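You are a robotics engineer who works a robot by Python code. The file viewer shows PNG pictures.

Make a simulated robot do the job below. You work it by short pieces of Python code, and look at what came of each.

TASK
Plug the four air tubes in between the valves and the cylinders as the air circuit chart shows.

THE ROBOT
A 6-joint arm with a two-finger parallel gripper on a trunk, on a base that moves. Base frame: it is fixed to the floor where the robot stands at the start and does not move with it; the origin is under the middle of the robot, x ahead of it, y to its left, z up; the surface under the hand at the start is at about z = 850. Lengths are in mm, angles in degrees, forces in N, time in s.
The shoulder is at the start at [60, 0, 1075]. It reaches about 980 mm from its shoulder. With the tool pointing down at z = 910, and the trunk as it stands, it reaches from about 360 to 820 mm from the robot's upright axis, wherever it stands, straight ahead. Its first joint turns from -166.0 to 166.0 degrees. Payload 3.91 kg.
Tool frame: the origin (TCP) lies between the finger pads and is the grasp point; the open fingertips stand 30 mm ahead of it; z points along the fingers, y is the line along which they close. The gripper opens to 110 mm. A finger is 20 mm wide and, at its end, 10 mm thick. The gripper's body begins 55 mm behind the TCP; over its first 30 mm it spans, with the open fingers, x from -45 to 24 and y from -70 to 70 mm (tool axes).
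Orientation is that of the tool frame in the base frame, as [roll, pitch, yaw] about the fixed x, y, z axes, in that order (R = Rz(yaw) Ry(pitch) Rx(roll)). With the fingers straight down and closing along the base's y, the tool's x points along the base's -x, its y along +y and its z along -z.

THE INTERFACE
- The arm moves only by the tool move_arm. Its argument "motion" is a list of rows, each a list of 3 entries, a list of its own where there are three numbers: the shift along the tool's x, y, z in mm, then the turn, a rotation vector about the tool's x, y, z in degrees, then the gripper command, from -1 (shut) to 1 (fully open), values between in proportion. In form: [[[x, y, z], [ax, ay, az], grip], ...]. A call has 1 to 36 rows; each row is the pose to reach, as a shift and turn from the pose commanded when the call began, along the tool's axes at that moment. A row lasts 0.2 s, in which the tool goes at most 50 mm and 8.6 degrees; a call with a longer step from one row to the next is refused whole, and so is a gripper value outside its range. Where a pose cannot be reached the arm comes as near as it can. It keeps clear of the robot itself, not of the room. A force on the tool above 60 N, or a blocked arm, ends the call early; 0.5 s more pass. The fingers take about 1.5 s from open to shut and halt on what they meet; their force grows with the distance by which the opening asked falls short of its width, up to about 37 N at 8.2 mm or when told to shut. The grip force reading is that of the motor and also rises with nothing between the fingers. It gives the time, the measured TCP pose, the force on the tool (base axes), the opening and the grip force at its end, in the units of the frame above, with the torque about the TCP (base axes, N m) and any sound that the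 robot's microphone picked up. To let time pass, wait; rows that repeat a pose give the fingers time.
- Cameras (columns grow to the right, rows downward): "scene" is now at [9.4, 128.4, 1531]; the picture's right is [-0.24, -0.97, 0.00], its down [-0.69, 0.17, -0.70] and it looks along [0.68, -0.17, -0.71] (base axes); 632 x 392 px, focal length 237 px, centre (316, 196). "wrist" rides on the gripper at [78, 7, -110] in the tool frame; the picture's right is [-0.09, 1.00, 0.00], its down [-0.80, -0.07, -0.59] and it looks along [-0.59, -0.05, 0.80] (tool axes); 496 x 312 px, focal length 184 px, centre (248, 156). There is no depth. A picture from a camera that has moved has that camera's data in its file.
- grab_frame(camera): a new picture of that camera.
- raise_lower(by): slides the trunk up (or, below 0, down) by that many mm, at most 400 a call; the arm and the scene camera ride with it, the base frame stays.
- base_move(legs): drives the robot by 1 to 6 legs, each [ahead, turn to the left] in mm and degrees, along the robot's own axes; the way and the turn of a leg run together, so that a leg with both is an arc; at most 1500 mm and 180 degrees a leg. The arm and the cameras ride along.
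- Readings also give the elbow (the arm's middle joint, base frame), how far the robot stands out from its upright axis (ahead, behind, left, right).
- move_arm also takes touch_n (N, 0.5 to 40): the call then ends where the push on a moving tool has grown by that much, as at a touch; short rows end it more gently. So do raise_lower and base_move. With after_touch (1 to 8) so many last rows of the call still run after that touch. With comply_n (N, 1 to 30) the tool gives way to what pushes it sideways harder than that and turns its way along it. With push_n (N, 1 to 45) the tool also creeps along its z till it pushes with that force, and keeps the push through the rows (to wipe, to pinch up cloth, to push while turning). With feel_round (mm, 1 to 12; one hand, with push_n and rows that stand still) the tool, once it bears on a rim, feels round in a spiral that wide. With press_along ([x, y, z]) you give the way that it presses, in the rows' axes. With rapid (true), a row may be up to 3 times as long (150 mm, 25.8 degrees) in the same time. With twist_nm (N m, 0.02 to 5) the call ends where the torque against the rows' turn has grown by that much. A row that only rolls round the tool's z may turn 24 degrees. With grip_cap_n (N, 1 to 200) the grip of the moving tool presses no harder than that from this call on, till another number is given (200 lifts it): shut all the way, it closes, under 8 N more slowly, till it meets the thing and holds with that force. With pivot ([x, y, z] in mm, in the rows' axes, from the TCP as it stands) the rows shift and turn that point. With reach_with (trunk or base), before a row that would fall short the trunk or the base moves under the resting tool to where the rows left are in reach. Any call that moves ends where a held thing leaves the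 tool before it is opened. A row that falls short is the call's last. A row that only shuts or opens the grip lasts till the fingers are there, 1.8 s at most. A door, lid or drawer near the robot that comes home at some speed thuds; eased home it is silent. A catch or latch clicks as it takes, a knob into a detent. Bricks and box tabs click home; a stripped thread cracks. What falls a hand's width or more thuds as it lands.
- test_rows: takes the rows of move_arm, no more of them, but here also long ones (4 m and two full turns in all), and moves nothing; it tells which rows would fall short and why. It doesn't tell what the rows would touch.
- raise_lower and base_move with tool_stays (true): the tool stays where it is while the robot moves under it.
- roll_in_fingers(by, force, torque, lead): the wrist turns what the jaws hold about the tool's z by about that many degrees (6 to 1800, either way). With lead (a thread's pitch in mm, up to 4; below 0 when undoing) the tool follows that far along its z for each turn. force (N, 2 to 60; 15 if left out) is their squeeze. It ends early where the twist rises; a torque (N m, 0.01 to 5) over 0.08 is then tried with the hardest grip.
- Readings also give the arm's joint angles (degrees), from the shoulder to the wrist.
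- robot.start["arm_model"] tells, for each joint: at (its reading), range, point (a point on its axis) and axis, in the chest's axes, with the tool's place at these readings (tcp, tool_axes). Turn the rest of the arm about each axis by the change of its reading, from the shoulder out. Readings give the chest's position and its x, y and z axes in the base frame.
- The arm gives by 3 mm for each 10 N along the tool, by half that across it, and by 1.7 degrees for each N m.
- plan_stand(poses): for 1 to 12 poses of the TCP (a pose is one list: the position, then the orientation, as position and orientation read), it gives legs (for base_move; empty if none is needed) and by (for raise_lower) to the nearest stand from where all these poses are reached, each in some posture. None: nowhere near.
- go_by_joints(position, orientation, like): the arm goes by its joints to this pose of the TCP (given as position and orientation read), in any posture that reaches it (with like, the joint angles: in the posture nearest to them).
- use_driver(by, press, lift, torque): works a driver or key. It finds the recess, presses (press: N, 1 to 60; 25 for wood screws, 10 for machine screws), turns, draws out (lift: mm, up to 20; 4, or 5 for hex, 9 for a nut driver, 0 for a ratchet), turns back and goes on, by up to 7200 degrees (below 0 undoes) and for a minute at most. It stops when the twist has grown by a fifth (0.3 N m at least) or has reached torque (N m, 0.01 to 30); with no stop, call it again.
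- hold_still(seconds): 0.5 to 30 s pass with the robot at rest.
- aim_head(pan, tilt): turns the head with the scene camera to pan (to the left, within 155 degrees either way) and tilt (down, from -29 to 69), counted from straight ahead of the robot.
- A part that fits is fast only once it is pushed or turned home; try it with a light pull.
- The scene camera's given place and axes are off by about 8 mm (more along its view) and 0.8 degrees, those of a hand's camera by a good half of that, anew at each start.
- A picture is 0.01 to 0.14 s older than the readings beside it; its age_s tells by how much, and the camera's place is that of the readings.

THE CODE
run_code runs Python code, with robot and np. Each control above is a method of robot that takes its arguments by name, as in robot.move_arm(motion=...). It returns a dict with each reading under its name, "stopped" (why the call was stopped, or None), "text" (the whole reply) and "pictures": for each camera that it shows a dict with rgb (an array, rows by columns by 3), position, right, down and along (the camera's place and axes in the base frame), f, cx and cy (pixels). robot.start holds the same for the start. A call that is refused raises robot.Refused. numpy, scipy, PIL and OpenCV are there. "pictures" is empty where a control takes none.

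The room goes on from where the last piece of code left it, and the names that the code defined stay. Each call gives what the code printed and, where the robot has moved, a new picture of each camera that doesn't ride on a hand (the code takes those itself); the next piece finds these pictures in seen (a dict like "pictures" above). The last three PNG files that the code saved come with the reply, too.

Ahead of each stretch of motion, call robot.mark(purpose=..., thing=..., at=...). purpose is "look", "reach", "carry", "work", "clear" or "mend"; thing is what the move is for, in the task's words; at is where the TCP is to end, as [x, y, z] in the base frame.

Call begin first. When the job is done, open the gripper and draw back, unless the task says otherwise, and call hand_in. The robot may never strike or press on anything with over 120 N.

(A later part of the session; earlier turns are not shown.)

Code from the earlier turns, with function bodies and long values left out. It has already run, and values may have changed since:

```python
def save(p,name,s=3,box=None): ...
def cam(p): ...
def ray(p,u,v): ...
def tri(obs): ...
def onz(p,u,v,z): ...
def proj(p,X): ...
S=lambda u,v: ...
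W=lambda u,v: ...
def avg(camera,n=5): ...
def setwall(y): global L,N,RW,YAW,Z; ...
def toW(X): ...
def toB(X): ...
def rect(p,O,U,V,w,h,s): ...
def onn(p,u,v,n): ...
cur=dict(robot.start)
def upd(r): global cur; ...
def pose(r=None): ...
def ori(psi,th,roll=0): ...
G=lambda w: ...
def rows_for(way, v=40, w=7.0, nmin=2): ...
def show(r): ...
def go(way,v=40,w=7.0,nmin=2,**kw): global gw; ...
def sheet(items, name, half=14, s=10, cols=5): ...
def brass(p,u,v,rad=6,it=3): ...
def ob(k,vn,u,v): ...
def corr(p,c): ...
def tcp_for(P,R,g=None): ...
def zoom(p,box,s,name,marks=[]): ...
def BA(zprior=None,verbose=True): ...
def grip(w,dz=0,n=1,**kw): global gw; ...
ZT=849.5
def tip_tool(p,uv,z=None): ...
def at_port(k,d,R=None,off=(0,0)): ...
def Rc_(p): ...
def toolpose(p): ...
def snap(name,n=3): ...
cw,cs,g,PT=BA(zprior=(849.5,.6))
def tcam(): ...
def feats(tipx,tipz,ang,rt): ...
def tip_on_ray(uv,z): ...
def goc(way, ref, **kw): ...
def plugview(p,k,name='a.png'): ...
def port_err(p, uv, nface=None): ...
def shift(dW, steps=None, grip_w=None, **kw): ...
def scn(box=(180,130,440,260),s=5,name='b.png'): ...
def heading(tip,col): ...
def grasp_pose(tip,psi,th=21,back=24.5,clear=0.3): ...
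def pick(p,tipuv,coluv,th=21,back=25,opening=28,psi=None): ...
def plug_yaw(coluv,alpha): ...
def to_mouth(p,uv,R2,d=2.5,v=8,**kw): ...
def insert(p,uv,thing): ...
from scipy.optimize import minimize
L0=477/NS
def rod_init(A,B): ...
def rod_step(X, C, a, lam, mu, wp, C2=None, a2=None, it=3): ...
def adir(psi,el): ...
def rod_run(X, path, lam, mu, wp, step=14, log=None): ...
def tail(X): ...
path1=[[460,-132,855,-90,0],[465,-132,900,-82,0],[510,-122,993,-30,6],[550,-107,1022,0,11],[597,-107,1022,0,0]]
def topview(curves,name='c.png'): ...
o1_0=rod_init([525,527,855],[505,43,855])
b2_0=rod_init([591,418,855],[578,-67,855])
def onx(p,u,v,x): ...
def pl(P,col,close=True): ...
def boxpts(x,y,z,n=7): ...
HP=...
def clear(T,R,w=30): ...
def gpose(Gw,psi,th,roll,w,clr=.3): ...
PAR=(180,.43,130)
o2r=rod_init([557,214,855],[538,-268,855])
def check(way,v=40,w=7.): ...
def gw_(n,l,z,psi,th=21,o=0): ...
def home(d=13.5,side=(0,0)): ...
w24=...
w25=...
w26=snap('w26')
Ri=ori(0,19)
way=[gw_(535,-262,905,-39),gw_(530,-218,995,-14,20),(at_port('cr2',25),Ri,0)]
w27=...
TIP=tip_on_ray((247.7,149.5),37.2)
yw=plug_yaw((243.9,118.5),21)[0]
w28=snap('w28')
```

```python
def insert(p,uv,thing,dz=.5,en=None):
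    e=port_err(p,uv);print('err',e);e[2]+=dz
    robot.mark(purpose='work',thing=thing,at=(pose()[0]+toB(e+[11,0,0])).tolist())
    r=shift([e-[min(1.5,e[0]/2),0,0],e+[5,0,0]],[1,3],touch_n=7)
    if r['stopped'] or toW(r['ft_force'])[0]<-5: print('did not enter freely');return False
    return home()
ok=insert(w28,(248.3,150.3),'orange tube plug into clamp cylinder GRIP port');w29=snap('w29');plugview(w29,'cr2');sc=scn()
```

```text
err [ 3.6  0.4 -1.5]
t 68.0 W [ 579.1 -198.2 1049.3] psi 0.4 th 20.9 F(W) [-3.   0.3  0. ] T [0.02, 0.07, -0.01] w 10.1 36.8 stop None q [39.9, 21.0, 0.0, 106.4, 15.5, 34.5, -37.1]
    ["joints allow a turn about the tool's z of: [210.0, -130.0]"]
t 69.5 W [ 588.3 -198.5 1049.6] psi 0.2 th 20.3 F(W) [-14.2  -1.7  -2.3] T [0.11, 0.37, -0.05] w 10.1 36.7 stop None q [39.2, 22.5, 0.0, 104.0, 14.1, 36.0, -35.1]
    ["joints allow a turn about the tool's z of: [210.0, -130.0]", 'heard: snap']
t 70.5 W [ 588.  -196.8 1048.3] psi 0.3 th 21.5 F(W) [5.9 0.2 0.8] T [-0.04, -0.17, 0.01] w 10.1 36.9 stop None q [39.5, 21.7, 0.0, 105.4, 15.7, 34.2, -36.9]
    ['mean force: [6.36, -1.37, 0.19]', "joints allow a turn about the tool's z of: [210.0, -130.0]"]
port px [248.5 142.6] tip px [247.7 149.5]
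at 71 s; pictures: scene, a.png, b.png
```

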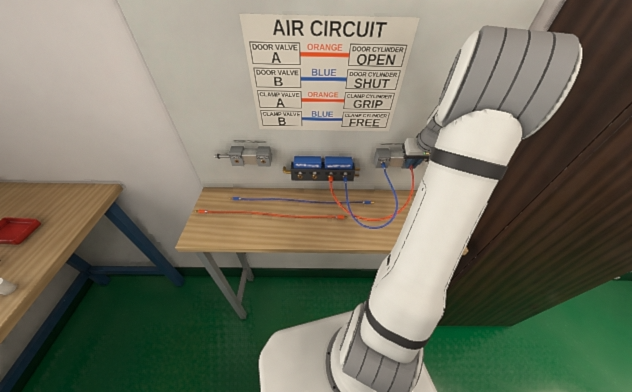

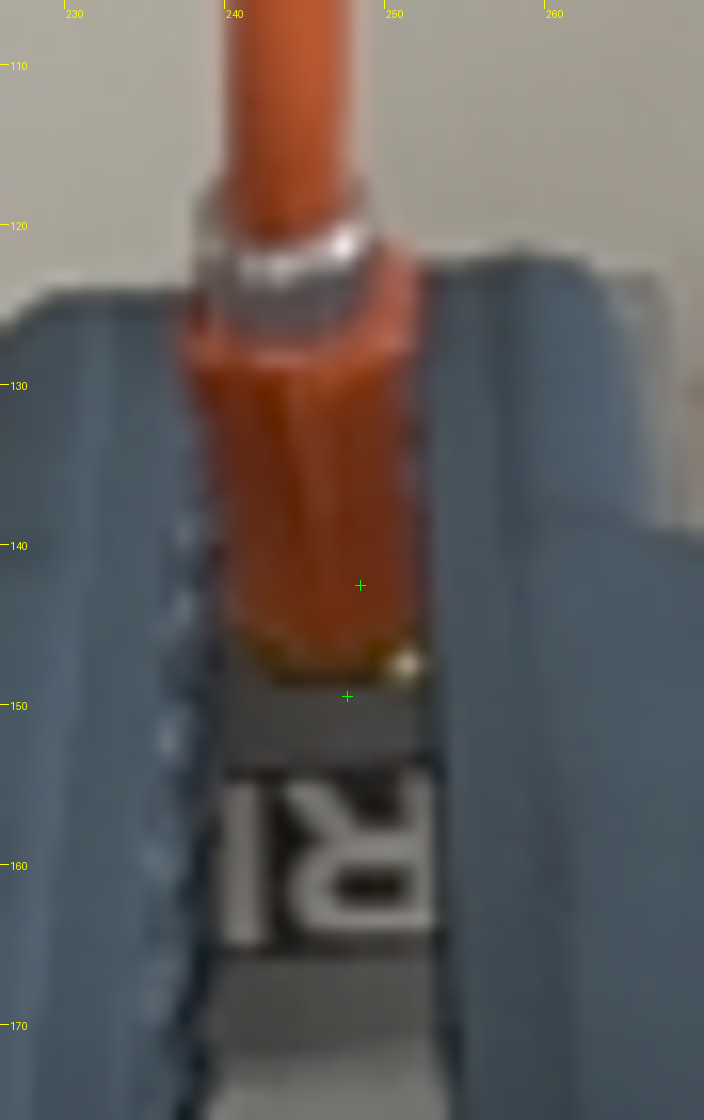

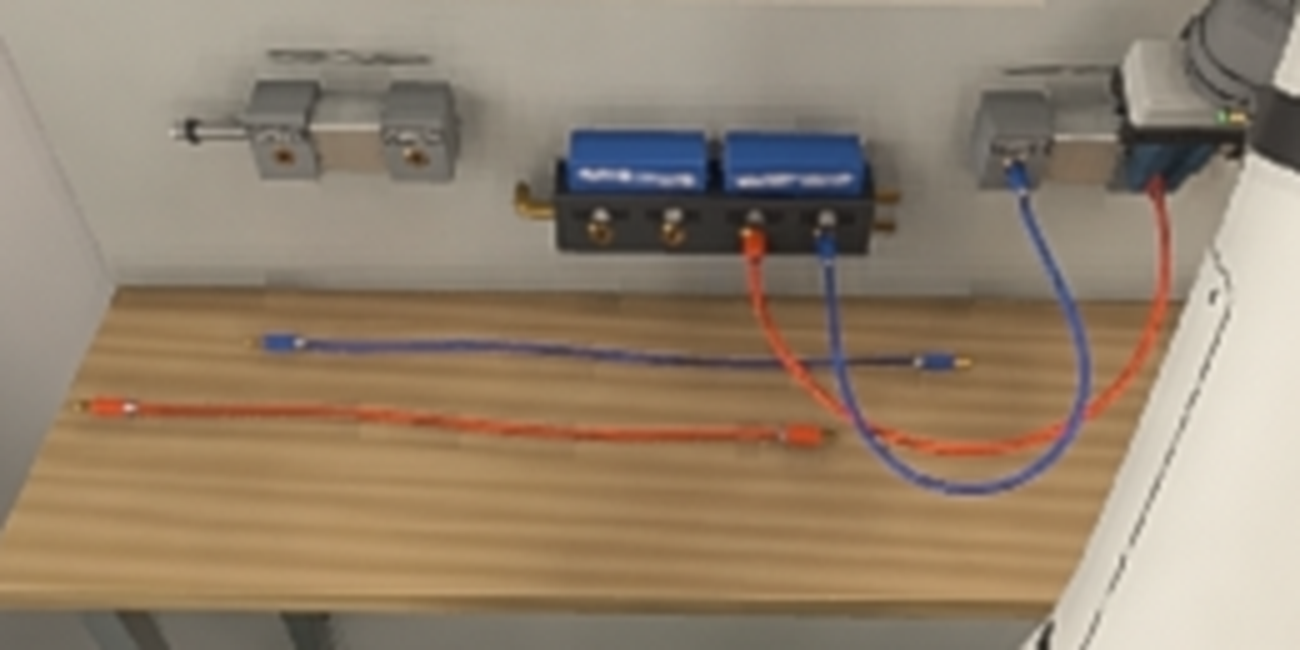

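```python
robot.mark(purpose='clear',thing='orange tube plug in GRIP port',at=(pose()[0]+40*Z-22*N).tolist())
r=shift([[2.5,0,0]],[1],grip_w=28);gw=28
p0,R0=pose()
way=[(p0+42*Z-24*N,R0,28),(toB([525,40,1105]),ori(12,21),42),(toB([505,325,1055]),ori(38,22),58)]
if check(way,44)>3:
    robot.mark(purpose='reach',thing='tube plugs for the door circuit',at=toB([505,325,1055]).tolist())
    r=go(way,v=44);w30=snap('w30');save(w30,'a.png',3)
```

```text
t 71.5 W [ 587.4 -199.3 1048.3] psi 0.3 th 21.1 F(W) [0.4 0.  0.4] T [0.0, 0.01, 0.01] w 28.2 0.1 stop None q [39.5, 22.0, 0.0, 104.8, 15.2, 34.8, -36.4]
    ["joints allow a turn about the tool's z of: [210.0, -130.0]"]
18 [(15.3, 'fing', 'rcyl'), (28.3, 'fing', 'rcyl'), (31.4, 'fing', 'rcyl'), (35.8, 'fing', 'rcyl'), (41.3, 'fing', 'rcyl'), (47.5, 'fing', 'rcyl'), (54.5, 'fing', 'rcyl'), (81.3, 'fing', 'rcyl'), (89.4, 'fing', 'sol'), (90.7, 'fing', 'sol'), (90.2, 'fing', 'sol'), (88.3, 'fing', 'sol'), (85.4, 'fing', 'sol'), (82.0, 'fing', 'sol'), (82.0, 'fing', 'lcyl'), (68.5, 'fing', 'lcyl'), (64.8, 'fing', 'lcyl'), (64.3, 'fing', 'lcyl')]
every row is in reach
t 75.5 W [ 502.6  326.  1055.5] psi 38.2 th 22.0 F(W) [-0.6 -0.5  0.8] T [-0.02, 0.01, 0.03] w 57.3 0.1 stop None q [-20.0, 17.0, 0.0, 111.4, 2.4, 29.7, -5.4]
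    ["joints allow a turn about the tool's z of: [180.0, -160.0]"]
at 76 s; pictures: scene, a.png
```

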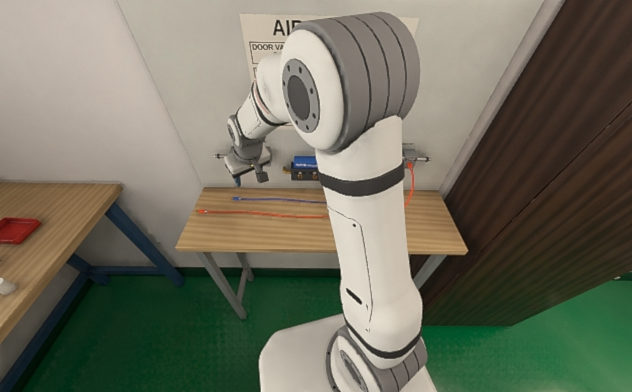

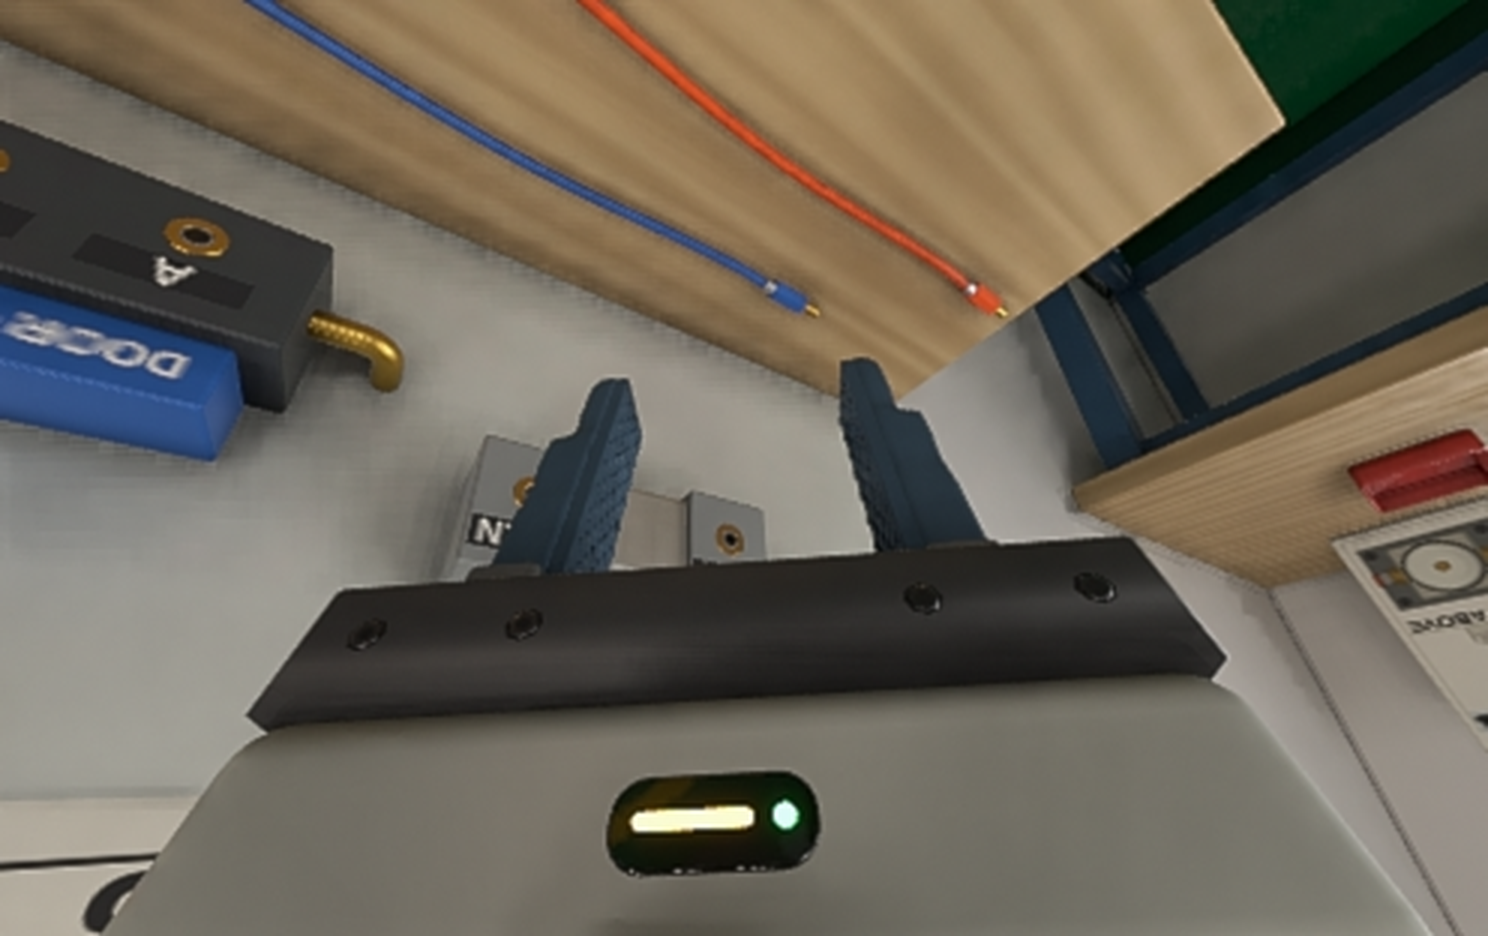

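```python
c=corr(w30,cw)
b2t,b2c=onz(c,819/3,314/3,855),onz(c,770/3,287/3,855);o1t,o1c=onz(c,1007/3,315/3,855),onz(c,971/3,289/3,855)
print(toW(b2t),toW(b2c),toW(o1t),toW(o1c),[toW(onz(c,u/3,v/3,852.5)) for u,v in[(900,241),(820,188),(720,115)]],toW(onz(c,1284/3,123/3,ZT)))
print('SHUT',onn(c,*brass(w30,730/3,539/3,rad=7),609.7),'v1',onn(c,*brass(w30,196/3,237/3,rad=14),609.7))
pathB=[[571,431,855,81,0],[556,445,920,80,3],[548,480,1100,75,20],[560,490,1290,55,32],[580,450,1325,0,32],[560,380,1290,-45,28],[525,260,1120,-48,15],[530,160,990,-22,3],[560,126,955,0,0],[597,126,955,0,0]]
lg=[];B=rod_run(b2_0,[[591,431,855,88,0]]+pathB,*PAR,step=12,log=lg)
for X in lg: print(X[1].round(0),tail(X),'low',X[:,2].min().round(0))
topview([(o1_0,'orange')]+[(X,'blue') for X in lg[2:]])
```

```text
[588.4 454.3 855. ] [587.5 413.9 855. ] [522.5 562.9 855. ] [521.6 523.1 855. ] [array([522.5, 459.7, 852.5]), array([522.8, 399.3, 852.5]), array([520.6, 336.2, 852.5])] [373.8 574.4 849.5]
SHUT [ 609.7  392.8 1020.4] v1 [609.7 178.9 953.6]
[568. 415. 855.] ([578.0, -79.0, 853.0], -92, 1) low 852.0
[553. 429. 919.] ([579.0, -67.0, 853.0], -84, 1) low 851.0
[ 544.  465. 1095.] ([559.0, 32.0, 853.0], -82, -11) low 849.0
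[ 552.  479. 1282.] ([517.0, 206.0, 864.0], -84, -50) low 849.0
[ 566.  450. 1317.] ([481.0, 293.0, 866.0], -85, -57) low 849.0
[ 550.  390. 1282.] ([480.0, 297.0, 858.0], -82, -43) low 844.0
[ 515.  271. 1116.] ([475.0, 298.0, 848.0], -62, -4) low 847.0
[515. 166. 989.] ([449.0, 491.0, 853.0], 55, 2) low 850.0
[544. 126. 955.] ([426.0, 518.0, 852.0], 75, 1) low 851.0
[581. 126. 955.] ([420.0, 518.0, 852.0], 83, 1) low 851.0
at 76 s; pictures: c.png
```

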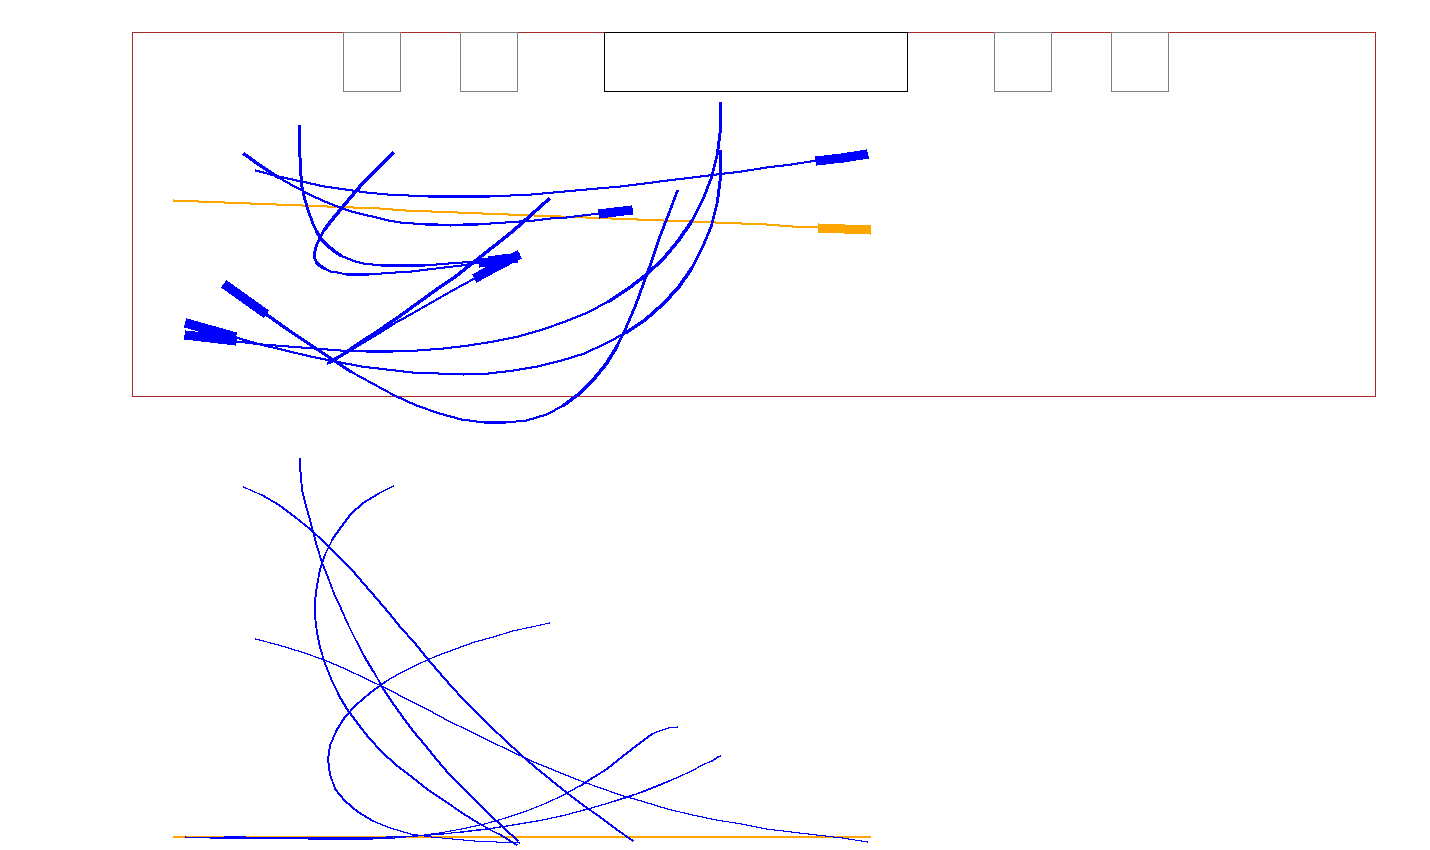

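```python
b2_0=rod_init([588,416,855],[578,-67,855])
pathB=[[570,429,855,81,0],[556,440,915,83,3],[552,470,1100,86,18],[560,490,1300,84,30],[570,485,1385,70,32],[592,450,1392,10,32],[592,400,1370,-45,30],[575,310,1230,-55,20],[560,200,1060,-40,8],[555,140,975,-12,1],[562,126,955,0,0],[597,126,955,0,0]]
cv=[(o1_0,'orange')]
for par,cl in[((180,.43,130),'blue'),((165,.4,50),'cyan')]:
    lg=[];B=rod_run(b2_0,[[588,429,855,88,0]]+pathB,*par,step=12,log=lg)
    for X in lg: print(X[1].round(0),tail(X),'low',X[:,2].min().round(0),'front',X[:,0].min().round(0))
    cv+=[(X,cl) for X in lg[5:]]
topview(cv)
```

```text
[567. 413. 855.] ([578.0, -81.0, 853.0], -91, 1) low 852.0 front 564.0
[554. 424. 914.] ([579.0, -73.0, 853.0], -86, 1) low 851.0 front 550.0
[ 551.  455. 1095.] ([568.0, 18.0, 853.0], -86, -12) low 849.0 front 548.0
[ 559.  476. 1292.] ([554.0, 206.0, 866.0], -88, -55) low 849.0 front 551.0
[ 565.  472. 1377.] ([534.0, 372.0, 882.0], -97, -87) low 862.0 front 534.0
[ 579.  448. 1384.] ([478.0, 429.0, 888.0], -167, -88) low 868.0 front 477.0
[ 582.  410. 1362.] ([484.0, 467.0, 874.0], -164, -84) low 854.0 front 482.0
[ 566.  322. 1225.] ([479.0, 476.0, 780.0], 107, -83) low 760.0 front 478.0
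[ 548.  210. 1058.] ([473.0, 474.0, 668.0], 90, -74) low 648.0 front 473.0
[539. 143. 975.] ([400.0, 318.0, 563.0], 111, -81) low 543.0 front 398.0
[546. 126. 955.] ([378.0, 239.0, 526.0], 128, -83) low 506.0 front 376.0
[581. 126. 955.] ([415.0, 136.0, 502.0], 161, -85) low 482.0 front 414.0
[567. 413. 855.] ([578.0, -81.0, 853.0], -92, 1) low 852.0 front 564.0
[554. 424. 914.] ([581.0, -71.0, 853.0], -86, 1) low 851.0 front 550.0
[ 551.  455. 1095.] ([569.0, 25.0, 853.0], -85, -7) low 850.0 front 548.0
[ 559.  476. 1292.] ([555.0, 209.0, 866.0], -88, -52) low 851.0 front 551.0
[ 565.  472. 1377.] ([535.0, 376.0, 884.0], -103, -88) low 864.0 front 535.0
[ 579.  448. 1384.] ([482.0, 430.0, 891.0], -171, -88) low 871.0 front 482.0
[ 582.  410. 1362.] ([493.0, 471.0, 874.0], -177, -85) low 854.0 front 492.0
[ 566.  322. 1225.] ([482.0, 483.0, 782.0], 101, -81) low 762.0 front 482.0
[ 548.  210. 1058.] ([488.0, 511.0, 696.0], 85, -67) low 678.0 front 477.0
[539. 143. 975.] ([397.0, 375.0, 597.0], 103, -73) low 577.0 front 396.0
[546. 126. 955.] ([373.0, 300.0, 553.0], 116, -75) low 534.0 front 371.0
[581. 126. 955.] ([388.0, 170.0, 524.0], 158, -82) low 504.0 front 385.0
at 76 s; pictures: c.png
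```

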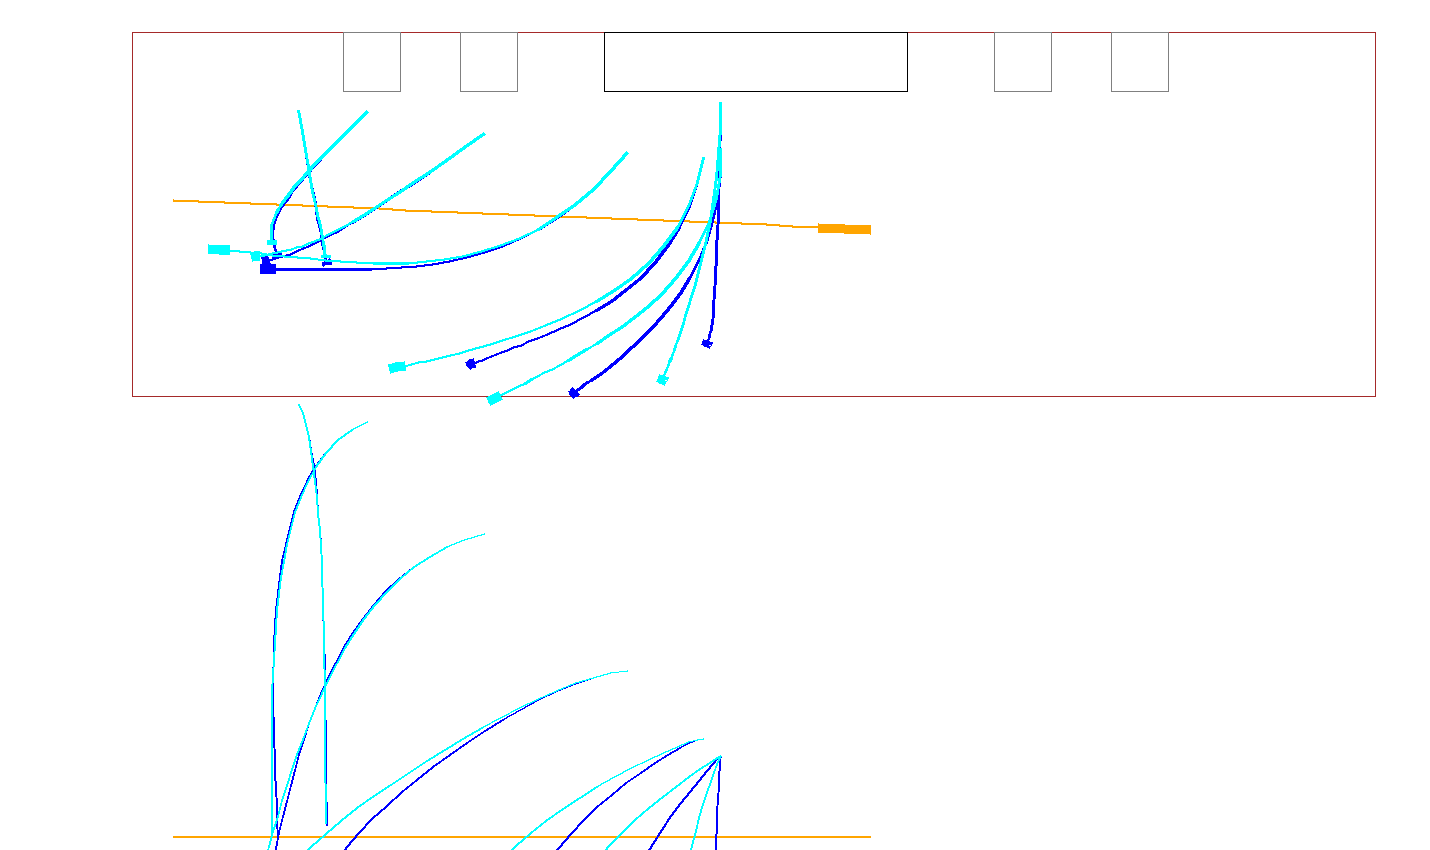

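```python
def rod_step(X,C,a,lam,mu,wp,C2=None,a2=None,it=3):
    X=X.copy();X[1]=C;X[0]=C+a*L0;n=len(X);m=np.ones(n)*L0;m[-3:]+=wp/3;EI=lam**3
    kb=np.ones(n-2)*EI/L0**3;kb[-1]*=20;kb[-2]*=2;rad=np.ones(n)*3.;rad[-3:]=5.5
    fix=np.zeros(n,bool);fix[:2]=1
    if C2 is not None: X[-3]=C2;X[-2]=C2+a2*L0;X[-1]=C2+2*a2*L0;fix[-3:]=1
    Xp=X.copy();ks=600.;kc=60.
    on=(X[:,0]>375)&(X[:,1]<575)&(X[:,1]>-378)&(X[:,2]>ZT-30)
    for _ in range(it):
        Nf=kc*np.maximum(0,ZT+rad-X[:,2])*on
        def f(y):
            Y=X.copy();Y[~fix]=y.reshape(-1,3);g_=np.zeros_like(Y)
            e=np.diff(Y,axis=0);l=np.linalg.norm(e,axis=1);E=.5*ks*((l-L0)**2).sum();t=(ks*(l-L0)/l)[:,None]*e;g_[1:]+=t;g_[:-1]-=t
            b=Y[2:]-2*Y[1:-1]+Y[:-2];E+=.5*(kb*(b**2).sum(1)).sum();t=kb[:,None]*b;g_[2:]+=t;g_[1:-1]-=2*t;g_[:-2]+=t
            E+=(m*(Y[:,2]-850)).sum();g_[:,2]+=m
            p=np.maximum(0,ZT+rad-Y[:,2])*on;E+=.5*kc*(p**2).sum();g_[:,2]-=kc*p
            p=np.maximum(0,Y[:,0]-650);E+=.5*kc*(p**2).sum();g_[:,0]+=kc*p
            d=(Y-Xp)[:,:2];s=np.sqrt((d**2).sum(1)+.04);E+=(mu*Nf*s).sum();g_[:,:2]+=(mu*Nf/s)[:,None]*d
            return E,g_[~fix].ravel()
        s=minimize(f,X[~fix].ravel(),jac=True,method='L-BFGS-B',options=dict(maxiter=400,maxcor=20));X[~fix]=s.x.reshape(-1,3)
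    return X
for par in[(180,.43,130),(170,.4,60)]: print('check',tail(rod_run(rod_init([460,-116,855],[462,361,855]),path1,*par,step=9)),tail(rod_run(o2r,[[557,227,855,90,0],[549,227,855,85,0],[535,220,900,76,0],[520,165,942,38,0],[552,70,955,0,0],[597,70,955,0,0]],*par,step=9)),'real (430,272,88) (552,-277,-45)')
up=[[570,429,855,81,0],[556,440,915,83,3],[552,470,1100,86,18],[560,500,1300,84,28],[570,505,1380,70,30],[592,490,1388,10,30]]
dn=[[590,430,1372,-45,30],[570,330,1325,-62,27],[550,250,1220,-62,20],[540,175,1070,-45,8],[545,135,975,-15,1],[562,126,955,0,0],[597,126,955,0,0]]
cv=[(o1_0,'orange')]
for par,cl in[((180,.43,130),'blue'),((170,.4,60),'cyan')]:
    lg=[];B=rod_run(b2_0,[[588,429,855,88,0]]+up+dn,*par,step=12,log=lg)
    for X in lg[4:]: print(X[1].round(0),tail(X),'low',X[:,2].min().round(0),'front',X[:,0].min().round(0))
    cv+=[(X,cl) for X in lg[5:]]
topview(cv)
```

```text
check ([422.0, 273.0, 853.0], 89, -2) ([536.0, -295.0, 854.0], -56, 2) real (430,272,88) (552,-277,-45)
check ([416.0, 267.0, 854.0], 90, 0) ([531.0, -302.0, 854.0], -60, 2) real (430,272,88) (552,-277,-45)
[ 565.  492. 1372.] ([530.0, 394.0, 885.0], -110, -88) low 865.0 front 530.0
[ 578.  488. 1380.] ([475.0, 469.0, 893.0], -174, -87) low 873.0 front 475.0
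[ 580.  440. 1364.] ([504.0, 513.0, 877.0], 140, -87) low 857.0 front 504.0
[ 563.  343. 1318.] ([503.0, 509.0, 868.0], 87, -77) low 849.0 front 502.0
[ 543.  263. 1215.] ([493.0, 503.0, 855.0], 50, -29) low 846.0 front 428.0
[ 529.  186. 1068.] ([499.0, 586.0, 843.0], 71, -15) low 838.0 front 446.0
[530. 139. 975.] ([483.0, 566.0, 853.0], 73, 0) low 852.0 front 430.0
[546. 126. 955.] ([464.0, 539.0, 854.0], 76, 1) low 852.0 front 423.0
[581. 126. 955.] ([458.0, 534.0, 854.0], 80, 1) low 852.0 front 438.0
[ 565.  492. 1372.] ([530.0, 394.0, 887.0], -110, -87) low 867.0 front 529.0
[ 578.  488. 1380.] ([476.0, 468.0, 895.0], -166, -87) low 875.0 front 475.0
[ 580.  440. 1364.] ([506.0, 512.0, 879.0], 136, -88) low 859.0 front 506.0
[ 563.  343. 1318.] ([505.0, 504.0, 868.0], 79, -77) low 849.0 front 502.0
[ 543.  263. 1215.] ([500.0, 512.0, 855.0], 60, -21) low 848.0 front 444.0
[ 529.  186. 1068.] ([506.0, 586.0, 847.0], 72, -9) low 843.0 front 452.0
[530. 139. 975.] ([487.0, 563.0, 853.0], 73, 1) low 852.0 front 431.0
[546. 126. 955.] ([464.0, 537.0, 854.0], 76, 2) low 852.0 front 423.0
[581. 126. 955.] ([455.0, 531.0, 854.0], 81, 2) low 852.0 front 436.0
at 76 s; pictures: c.png
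```

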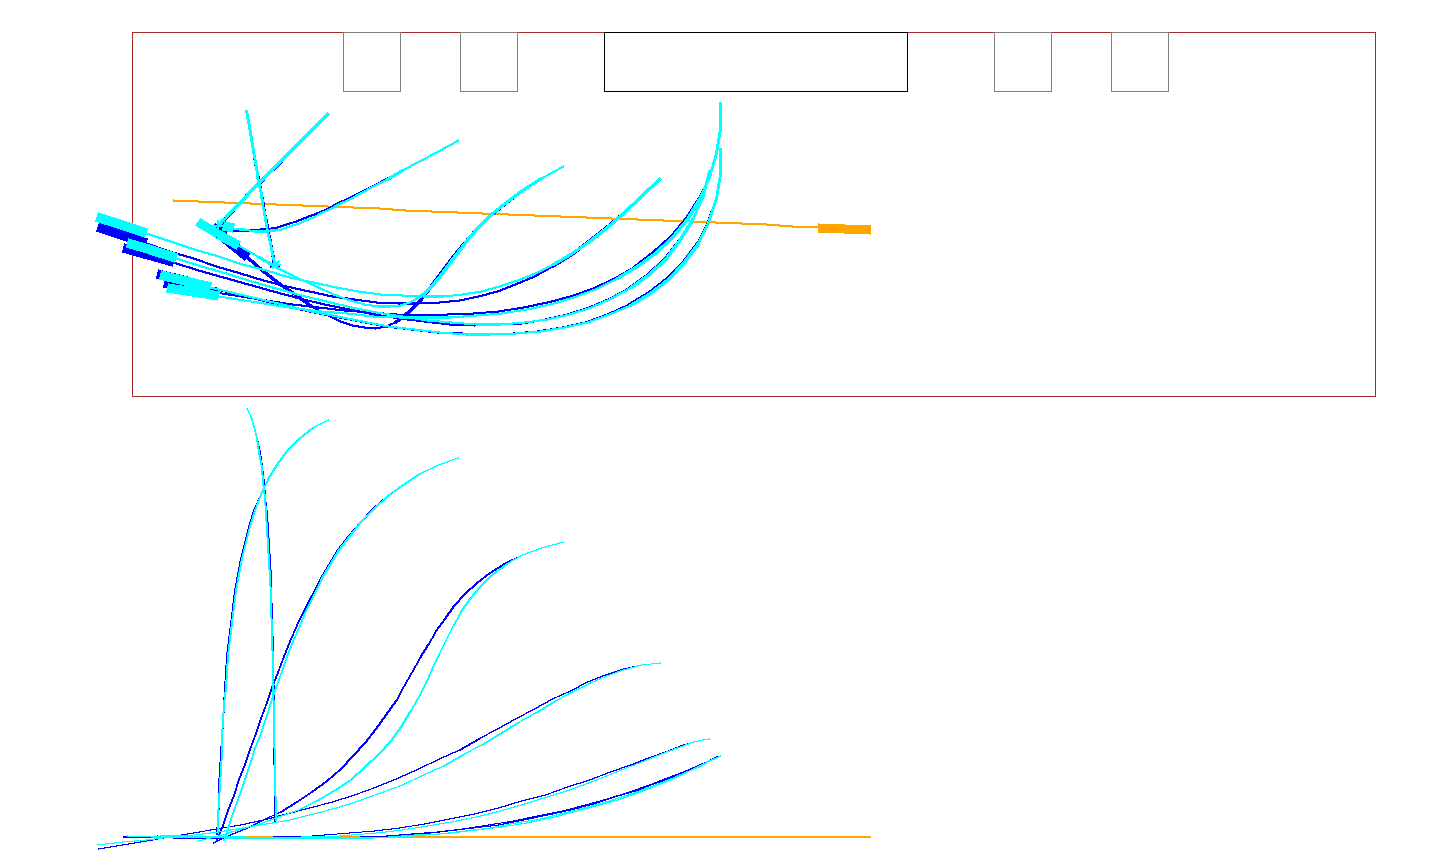

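```python
PAR=(180,.5,130)
print('check',tail(rod_run(rod_init([460,-116,855],[462,361,855]),path1,*PAR,step=9)),tail(rod_run(o2r,[[557,227,855,90,0],[549,227,855,85,0],[535,220,900,76,0],[520,165,942,38,0],[552,70,955,0,0],[597,70,955,0,0]],*PAR,step=9)),'real (430,272,88) (552,-277,-45)')
upB=[[570,429,855,81,0],[556,440,915,83,3],[552,465,1100,86,18],[558,490,1300,84,28],[565,490,1378,62,30]]
dnB=[[575,450,1384,5,30],[565,370,1368,-38,29],[555,255,1300,-42,24],[548,160,1180,-28,14],[545,128,1050,-8,4],[562,126,955,0,0],[597,126,955,0,0]]
upO=[[522,538,855,88,0],[522,538,915,88,3],[525,535,1100,86,18],[540,525,1300,80,28],[560,505,1378,55,30]]
dnO=[[595,460,1384,0,32],[605,380,1370,-60,32],[595,280,1305,-62,26],[580,205,1180,-35,14],[560,180,1050,-8,4],[562,178,955,0,0],[597,178,955,0,0]]
o1_0=rod_init([522,525,855],[505,43,855]);cv=[]
for X0,pa,cl in[(b2_0,[[588,429,855,88,0]]+upB+dnB,'blue'),(o1_0,upO+dnO,'orange')]:
    lg=[];B=rod_run(X0,pa,*PAR,step=12,log=lg)
    for X in lg[2:]: print(X[1].round(0),tail(X),'low',X[:,2].min().round(0),'front',X[:,0].min().round(0))
    cv+=[(X,cl) for X in lg[-5:]]
topview(cv)
```

```text
check ([428.0, 277.0, 853.0], 88, -2) ([542.0, -292.0, 854.0], -53, 2) real (430,272,88) (552,-277,-45)
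[ 551.  450. 1095.] ([569.0, 15.0, 855.0], -85, -11) low 851.0 front 548.0
[ 557.  476. 1292.] ([553.0, 209.0, 869.0], -88, -55) low 852.0 front 549.0
[ 558.  478. 1370.] ([510.0, 385.0, 883.0], -116, -87) low 863.0 front 510.0
[ 561.  449. 1376.] ([457.0, 440.0, 889.0], -179, -87) low 869.0 front 456.0
[ 554.  379. 1360.] ([465.0, 445.0, 875.0], 150, -87) low 855.0 front 464.0
[ 544.  265. 1293.] ([460.0, 438.0, 865.0], 63, -65) low 848.0 front 440.0
[ 534.  167. 1176.] ([456.0, 431.0, 854.0], 64, -17) low 849.0 front 402.0
[ 529.  130. 1049.] ([455.0, 433.0, 853.0], 61, 2) low 852.0 front 377.0
[546. 126. 955.] ([442.0, 456.0, 854.0], 61, 2) low 851.0 front 368.0
[581. 126. 955.] ([422.0, 470.0, 854.0], 73, 2) low 852.0 front 387.0
[ 538.  511. 1292.] ([511.0, 244.0, 869.0], -93, -55) low 852.0 front 510.0
[ 552.  494. 1370.] ([492.0, 409.0, 883.0], -126, -88) low 863.0 front 492.0
[ 581.  460. 1376.] ([480.0, 460.0, 887.0], 179, -88) low 867.0 front 480.0
[ 598.  392. 1362.] ([535.0, 481.0, 875.0], 147, -86) low 855.0 front 534.0
[ 588.  293. 1298.] ([531.0, 477.0, 865.0], 62, -73) low 847.0 front 518.0
[ 567.  214. 1176.] ([522.0, 469.0, 854.0], 52, -17) low 848.0 front 441.0
[ 544.  182. 1049.] ([522.0, 471.0, 853.0], 50, 2) low 851.0 front 405.0
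[546. 178. 955.] ([518.0, 486.0, 854.0], 44, 2) low 851.0 front 387.0
[581. 178. 955.] ([497.0, 511.0, 854.0], 57, 2) low 851.0 front 410.0
at 76 s; pictures: c.png
```

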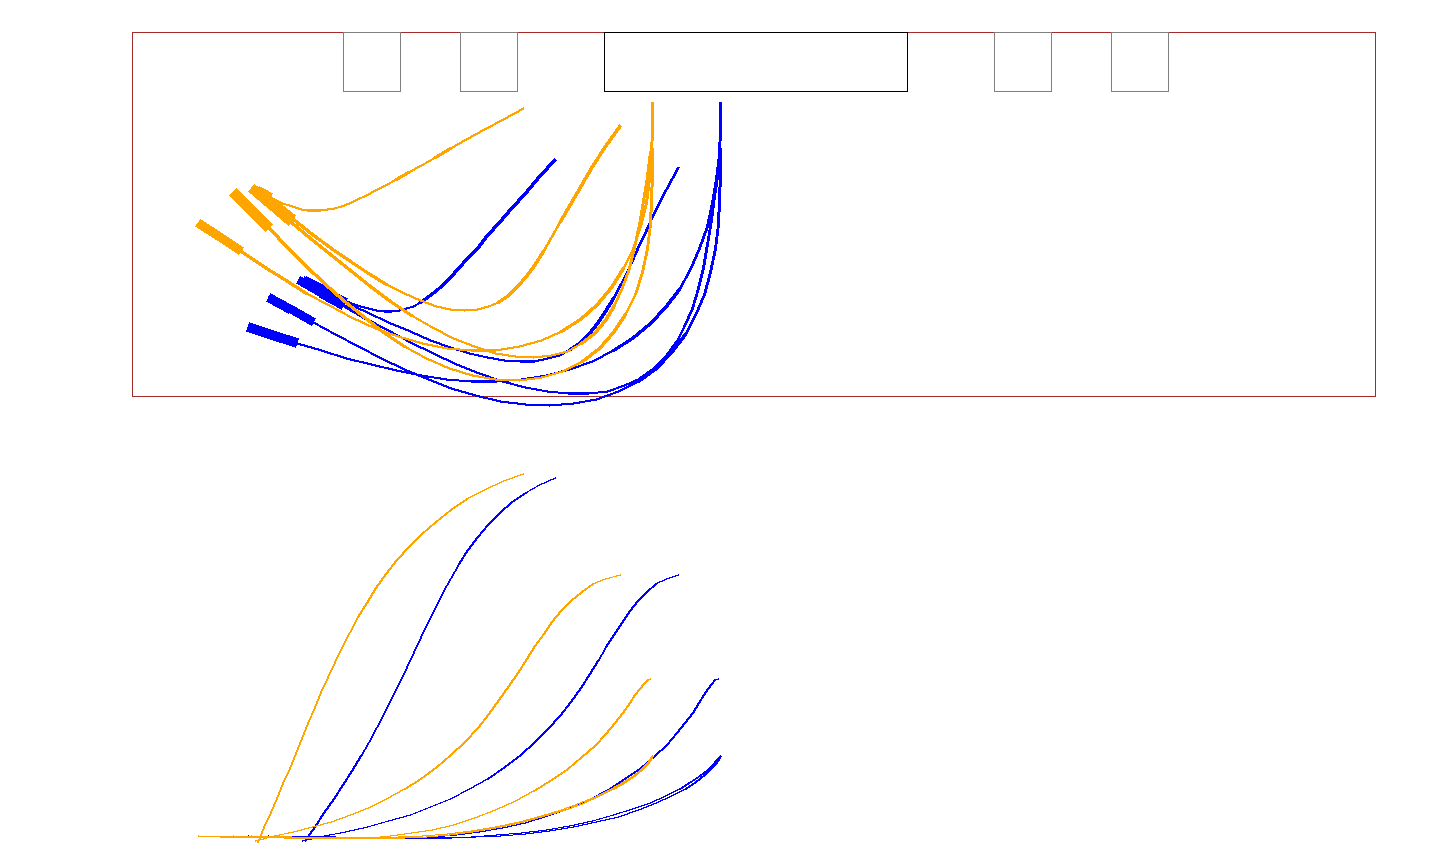

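```python
for psi,th,roll in[(84,20,0),(82,20,-1),(82,18,-1),(83,19,-1.5),(80,19,0)]:
    T,R,h=gpose([570,428,855],psi,th,roll,58);print(psi,th,roll,clear(T,R,58),h)
T,Rg,h=gpose([570,428,855],82,19,-1,58)
way=[(toB([525,390,975]),ori(68,20),58),(T+34*Z-22*N-4*L,Rg,58)]
if check(way)>3:
    robot.mark(purpose='reach',thing='rear blue tube, left plug',at=T.tolist())
    r=goc(way,w30);w31=snap('w31');save(w31,'a.png',3);zoom(w31,(180,80,280,140),12,'b.png')
```

```text
84 20 0 [(-2.0, 'wrist', 'lcyl'), (3.9, 'body', 'lcyl'), (8.2, 'flange', 'lcyl')] [7.1 7.1 0.3 0.3]
82 20 -1 [(1.9, 'body', 'lcyl'), (3.7, 'wrist', 'lcyl'), (12.7, 'flange', 'lcyl')] [8.4 7.1 1.6 0.3]
82 18 -1 [(3.9, 'wrist', 'lcyl'), (4.9, 'body', 'lcyl'), (12.0, 'flange', 'lcyl')] [7.8 6.5 1.6 0.3]
83 19 -1.5 [(3.8, 'body', 'lcyl'), (4.4, 'wrist', 'lcyl'), (12.6, 'flange', 'lcyl')] [8.7 6.8 2.2 0.3]
80 19 0 [(3.1, 'wrist', 'lcyl'), (3.7, 'body', 'lcyl'), (11.4, 'flange', 'lcyl')] [6.8 6.8 0.3 0.3]
8 [(64.2, 'fing', 'lcyl'), (60.4, 'fing', 'lcyl'), (52.3, 'body', 'lcyl'), (35.3, 'body', 'lcyl'), (24.5, 'body', 'lcyl'), (17.3, 'body', 'lcyl'), (10.7, 'body', 'lcyl'), (6.8, 'body', 'lcyl')]
every row is in reach
t 77.6 W [545.  416.3 919.7] psi 82.5 th 19.2 F(W) [-0.3 -0.3  0.5] T [-0.02, -0.02, -0.02] w 57.3 0.0 stop None q [-20.9, 41.6, 0.0, 93.7, 24.9, 33.2, -66.7]
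    ["joints allow a turn about the tool's z of: [240.0, -100.0]"]
at 78 s; pictures: scene, a.png, b.png
```

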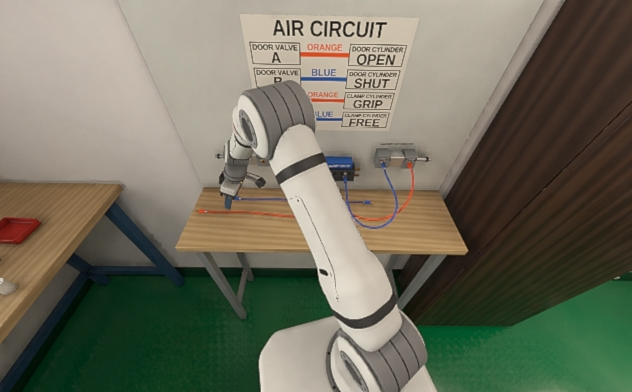

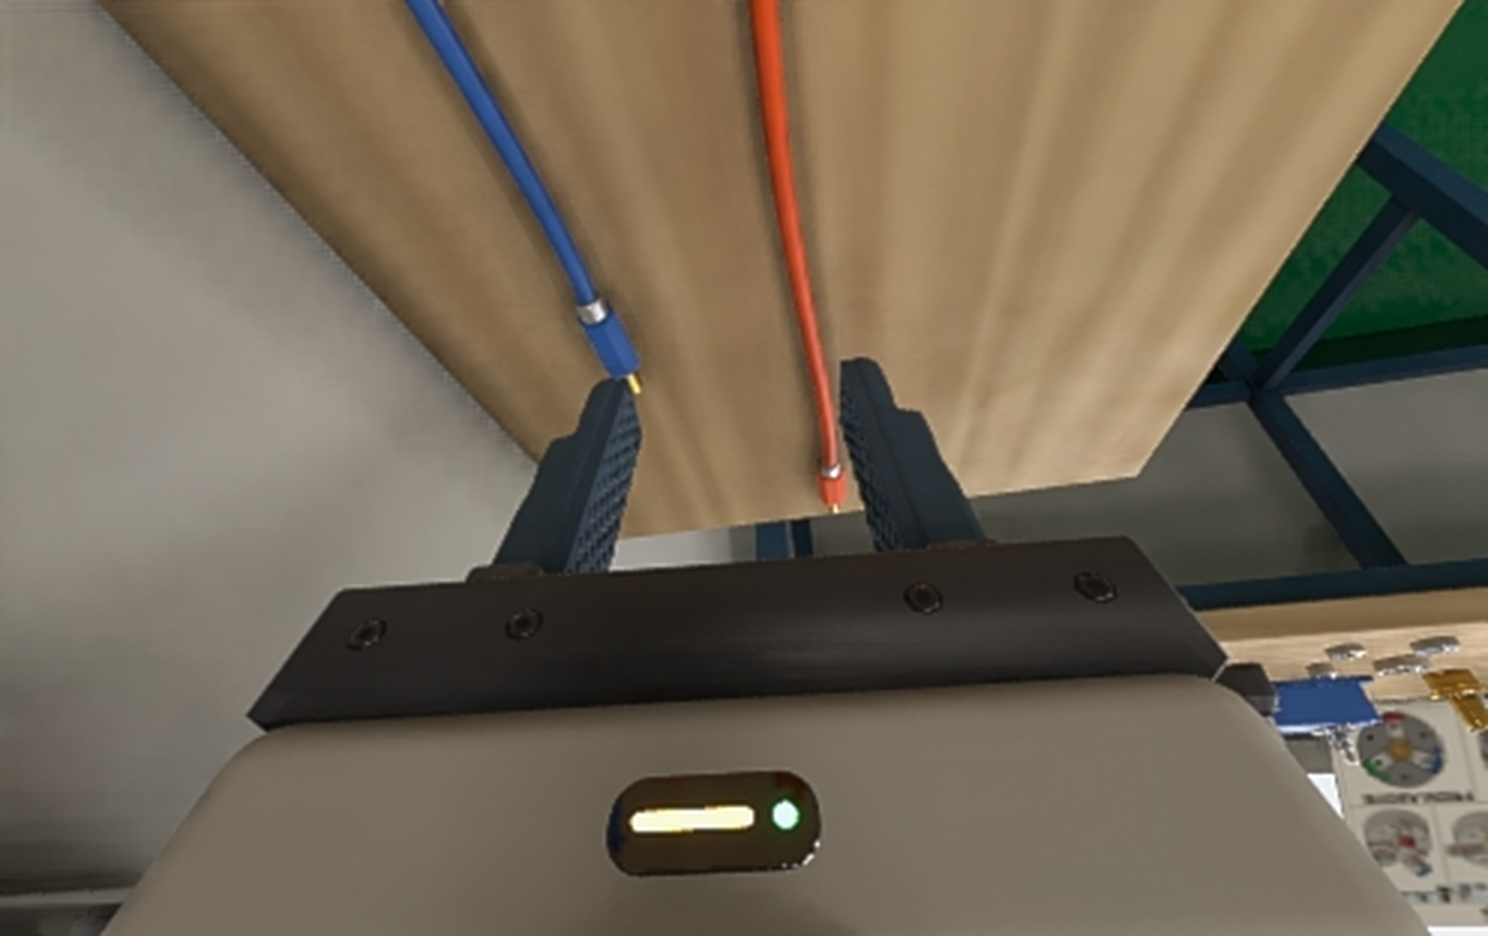

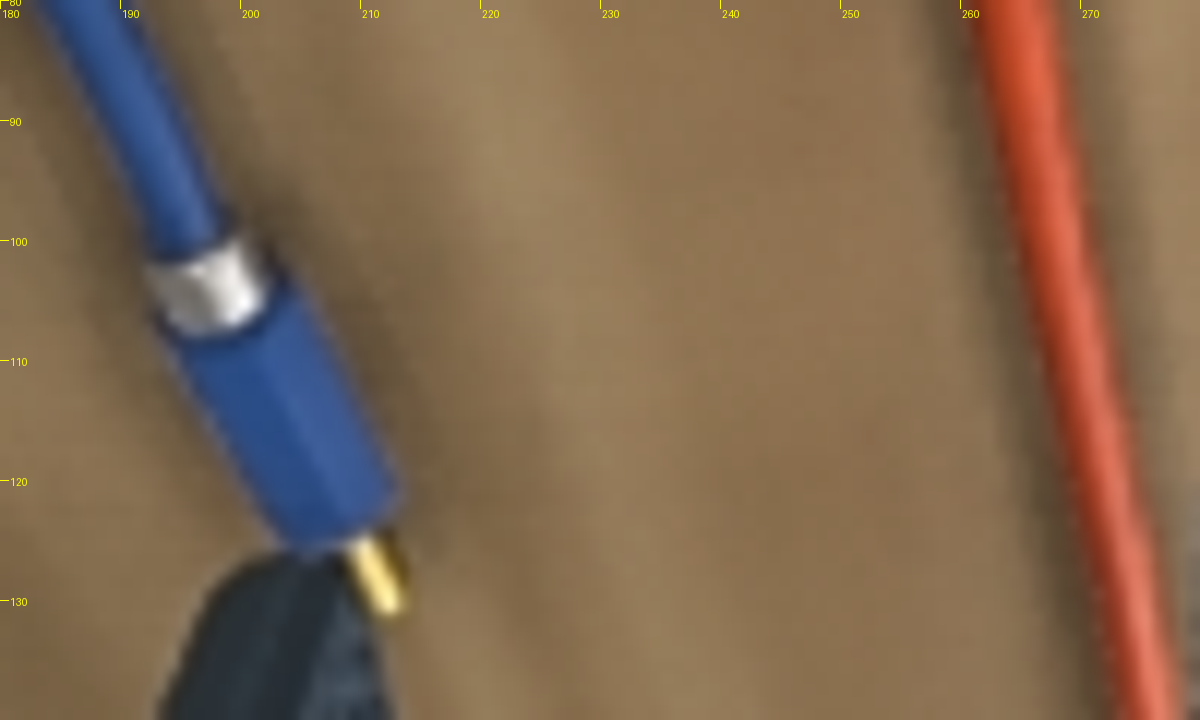

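```python
c=corr(w31,cw);tip=onz(c,212.3,129.3,855);col=onz(c,197.3,102.6,855);print(toW(tip),toW(col),heading(tip,col),'o1',toW(onz(c,269.5,110,852.5)),toW(onz(c,266.7,97,852.5)))
print('tool',toW(w31['tp']),toW(w31['rp']),'o1L',toW(onz(c,835/3,510/3,855)),toW(onz(c,831/3,469/3,855)),'wall',toW(onz(c,530/3,455/3,ZT)),toW(onz(c,300/3,215/3,ZT)))
HPc=dict(HP);HPv=dict(HP);HPv['body']=boxpts((-27,24),(-57,57),(-103,-55),9)
for psi,th,roll in[(82,19,-1),(82,17,-1),(83,15,-1.5),(81,15,-1)]:
    T,R,h=gpose([570.5,429,855],psi,th,roll,58)
    for nm,H in(('cons',HPc),('vis',HPv)):
        HP=H;print(psi,th,roll,nm,clear(T,R,58)[:2],clear(T+13*Z,R,58)[:2])
HP=HPc
save(avg('scene',3),'a.png',10,(205,120,285,220))
```

```text
[587.2 449.5 855. ] [587.5 411.4 855. ] 90.43166998285604 o1 [522.  438.5 852.5] [522.8 421.9 852.5]
tool [543.1 416.5 917.9] [545.  416.3 919.7] o1L [522.1 560.3 855. ] [521.1 521.6 855. ] wall [651.8 485.5 849.5] [653.8 368.  849.5]
82 19 -1 cons [(3.6, 'wrist', 'lcyl'), (4.1, 'body', 'lcyl')] [(-5.4, 'body', 'lcyl'), (6.0, 'body', 'lrod')]
82 19 -1 vis [(3.6, 'wrist', 'lcyl'), (9.8, 'body', 'lcyl')] [(-3.2, 'body', 'lcyl'), (8.9, 'wrist', 'lcyl')]
82 17 -1 cons [(3.8, 'wrist', 'lcyl'), (4.9, 'body', 'lcyl')] [(-5.6, 'body', 'lcyl'), (6.4, 'body', 'lrod')]
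82 17 -1 vis [(3.8, 'wrist', 'lcyl'), (9.6, 'body', 'lcyl')] [(-3.4, 'body', 'lcyl'), (8.6, 'wrist', 'lcyl')]
83 15 -1.5 cons [(6.0, 'wrist', 'lcyl'), (6.6, 'body', 'lcyl')] [(-4.2, 'body', 'lcyl'), (6.2, 'body', 'lrod')]
83 15 -1.5 vis [(6.0, 'wrist', 'lcyl'), (8.7, 'body', 'lcyl')] [(-2.6, 'body', 'lcyl'), (9.5, 'wrist', 'lcyl')]
81 15 -1 cons [(5.7, 'wrist', 'lcyl'), (6.6, 'body', 'lcyl')] [(-4.2, 'body', 'lcyl'), (6.9, 'body', 'lrod')]
81 15 -1 vis [(5.7, 'wrist', 'lcyl'), (9.5, 'body', 'lcyl')] [(-3.5, 'body', 'lcyl'), (9.4, 'wrist', 'lcyl')]
at 78 s; pictures: a.png
```

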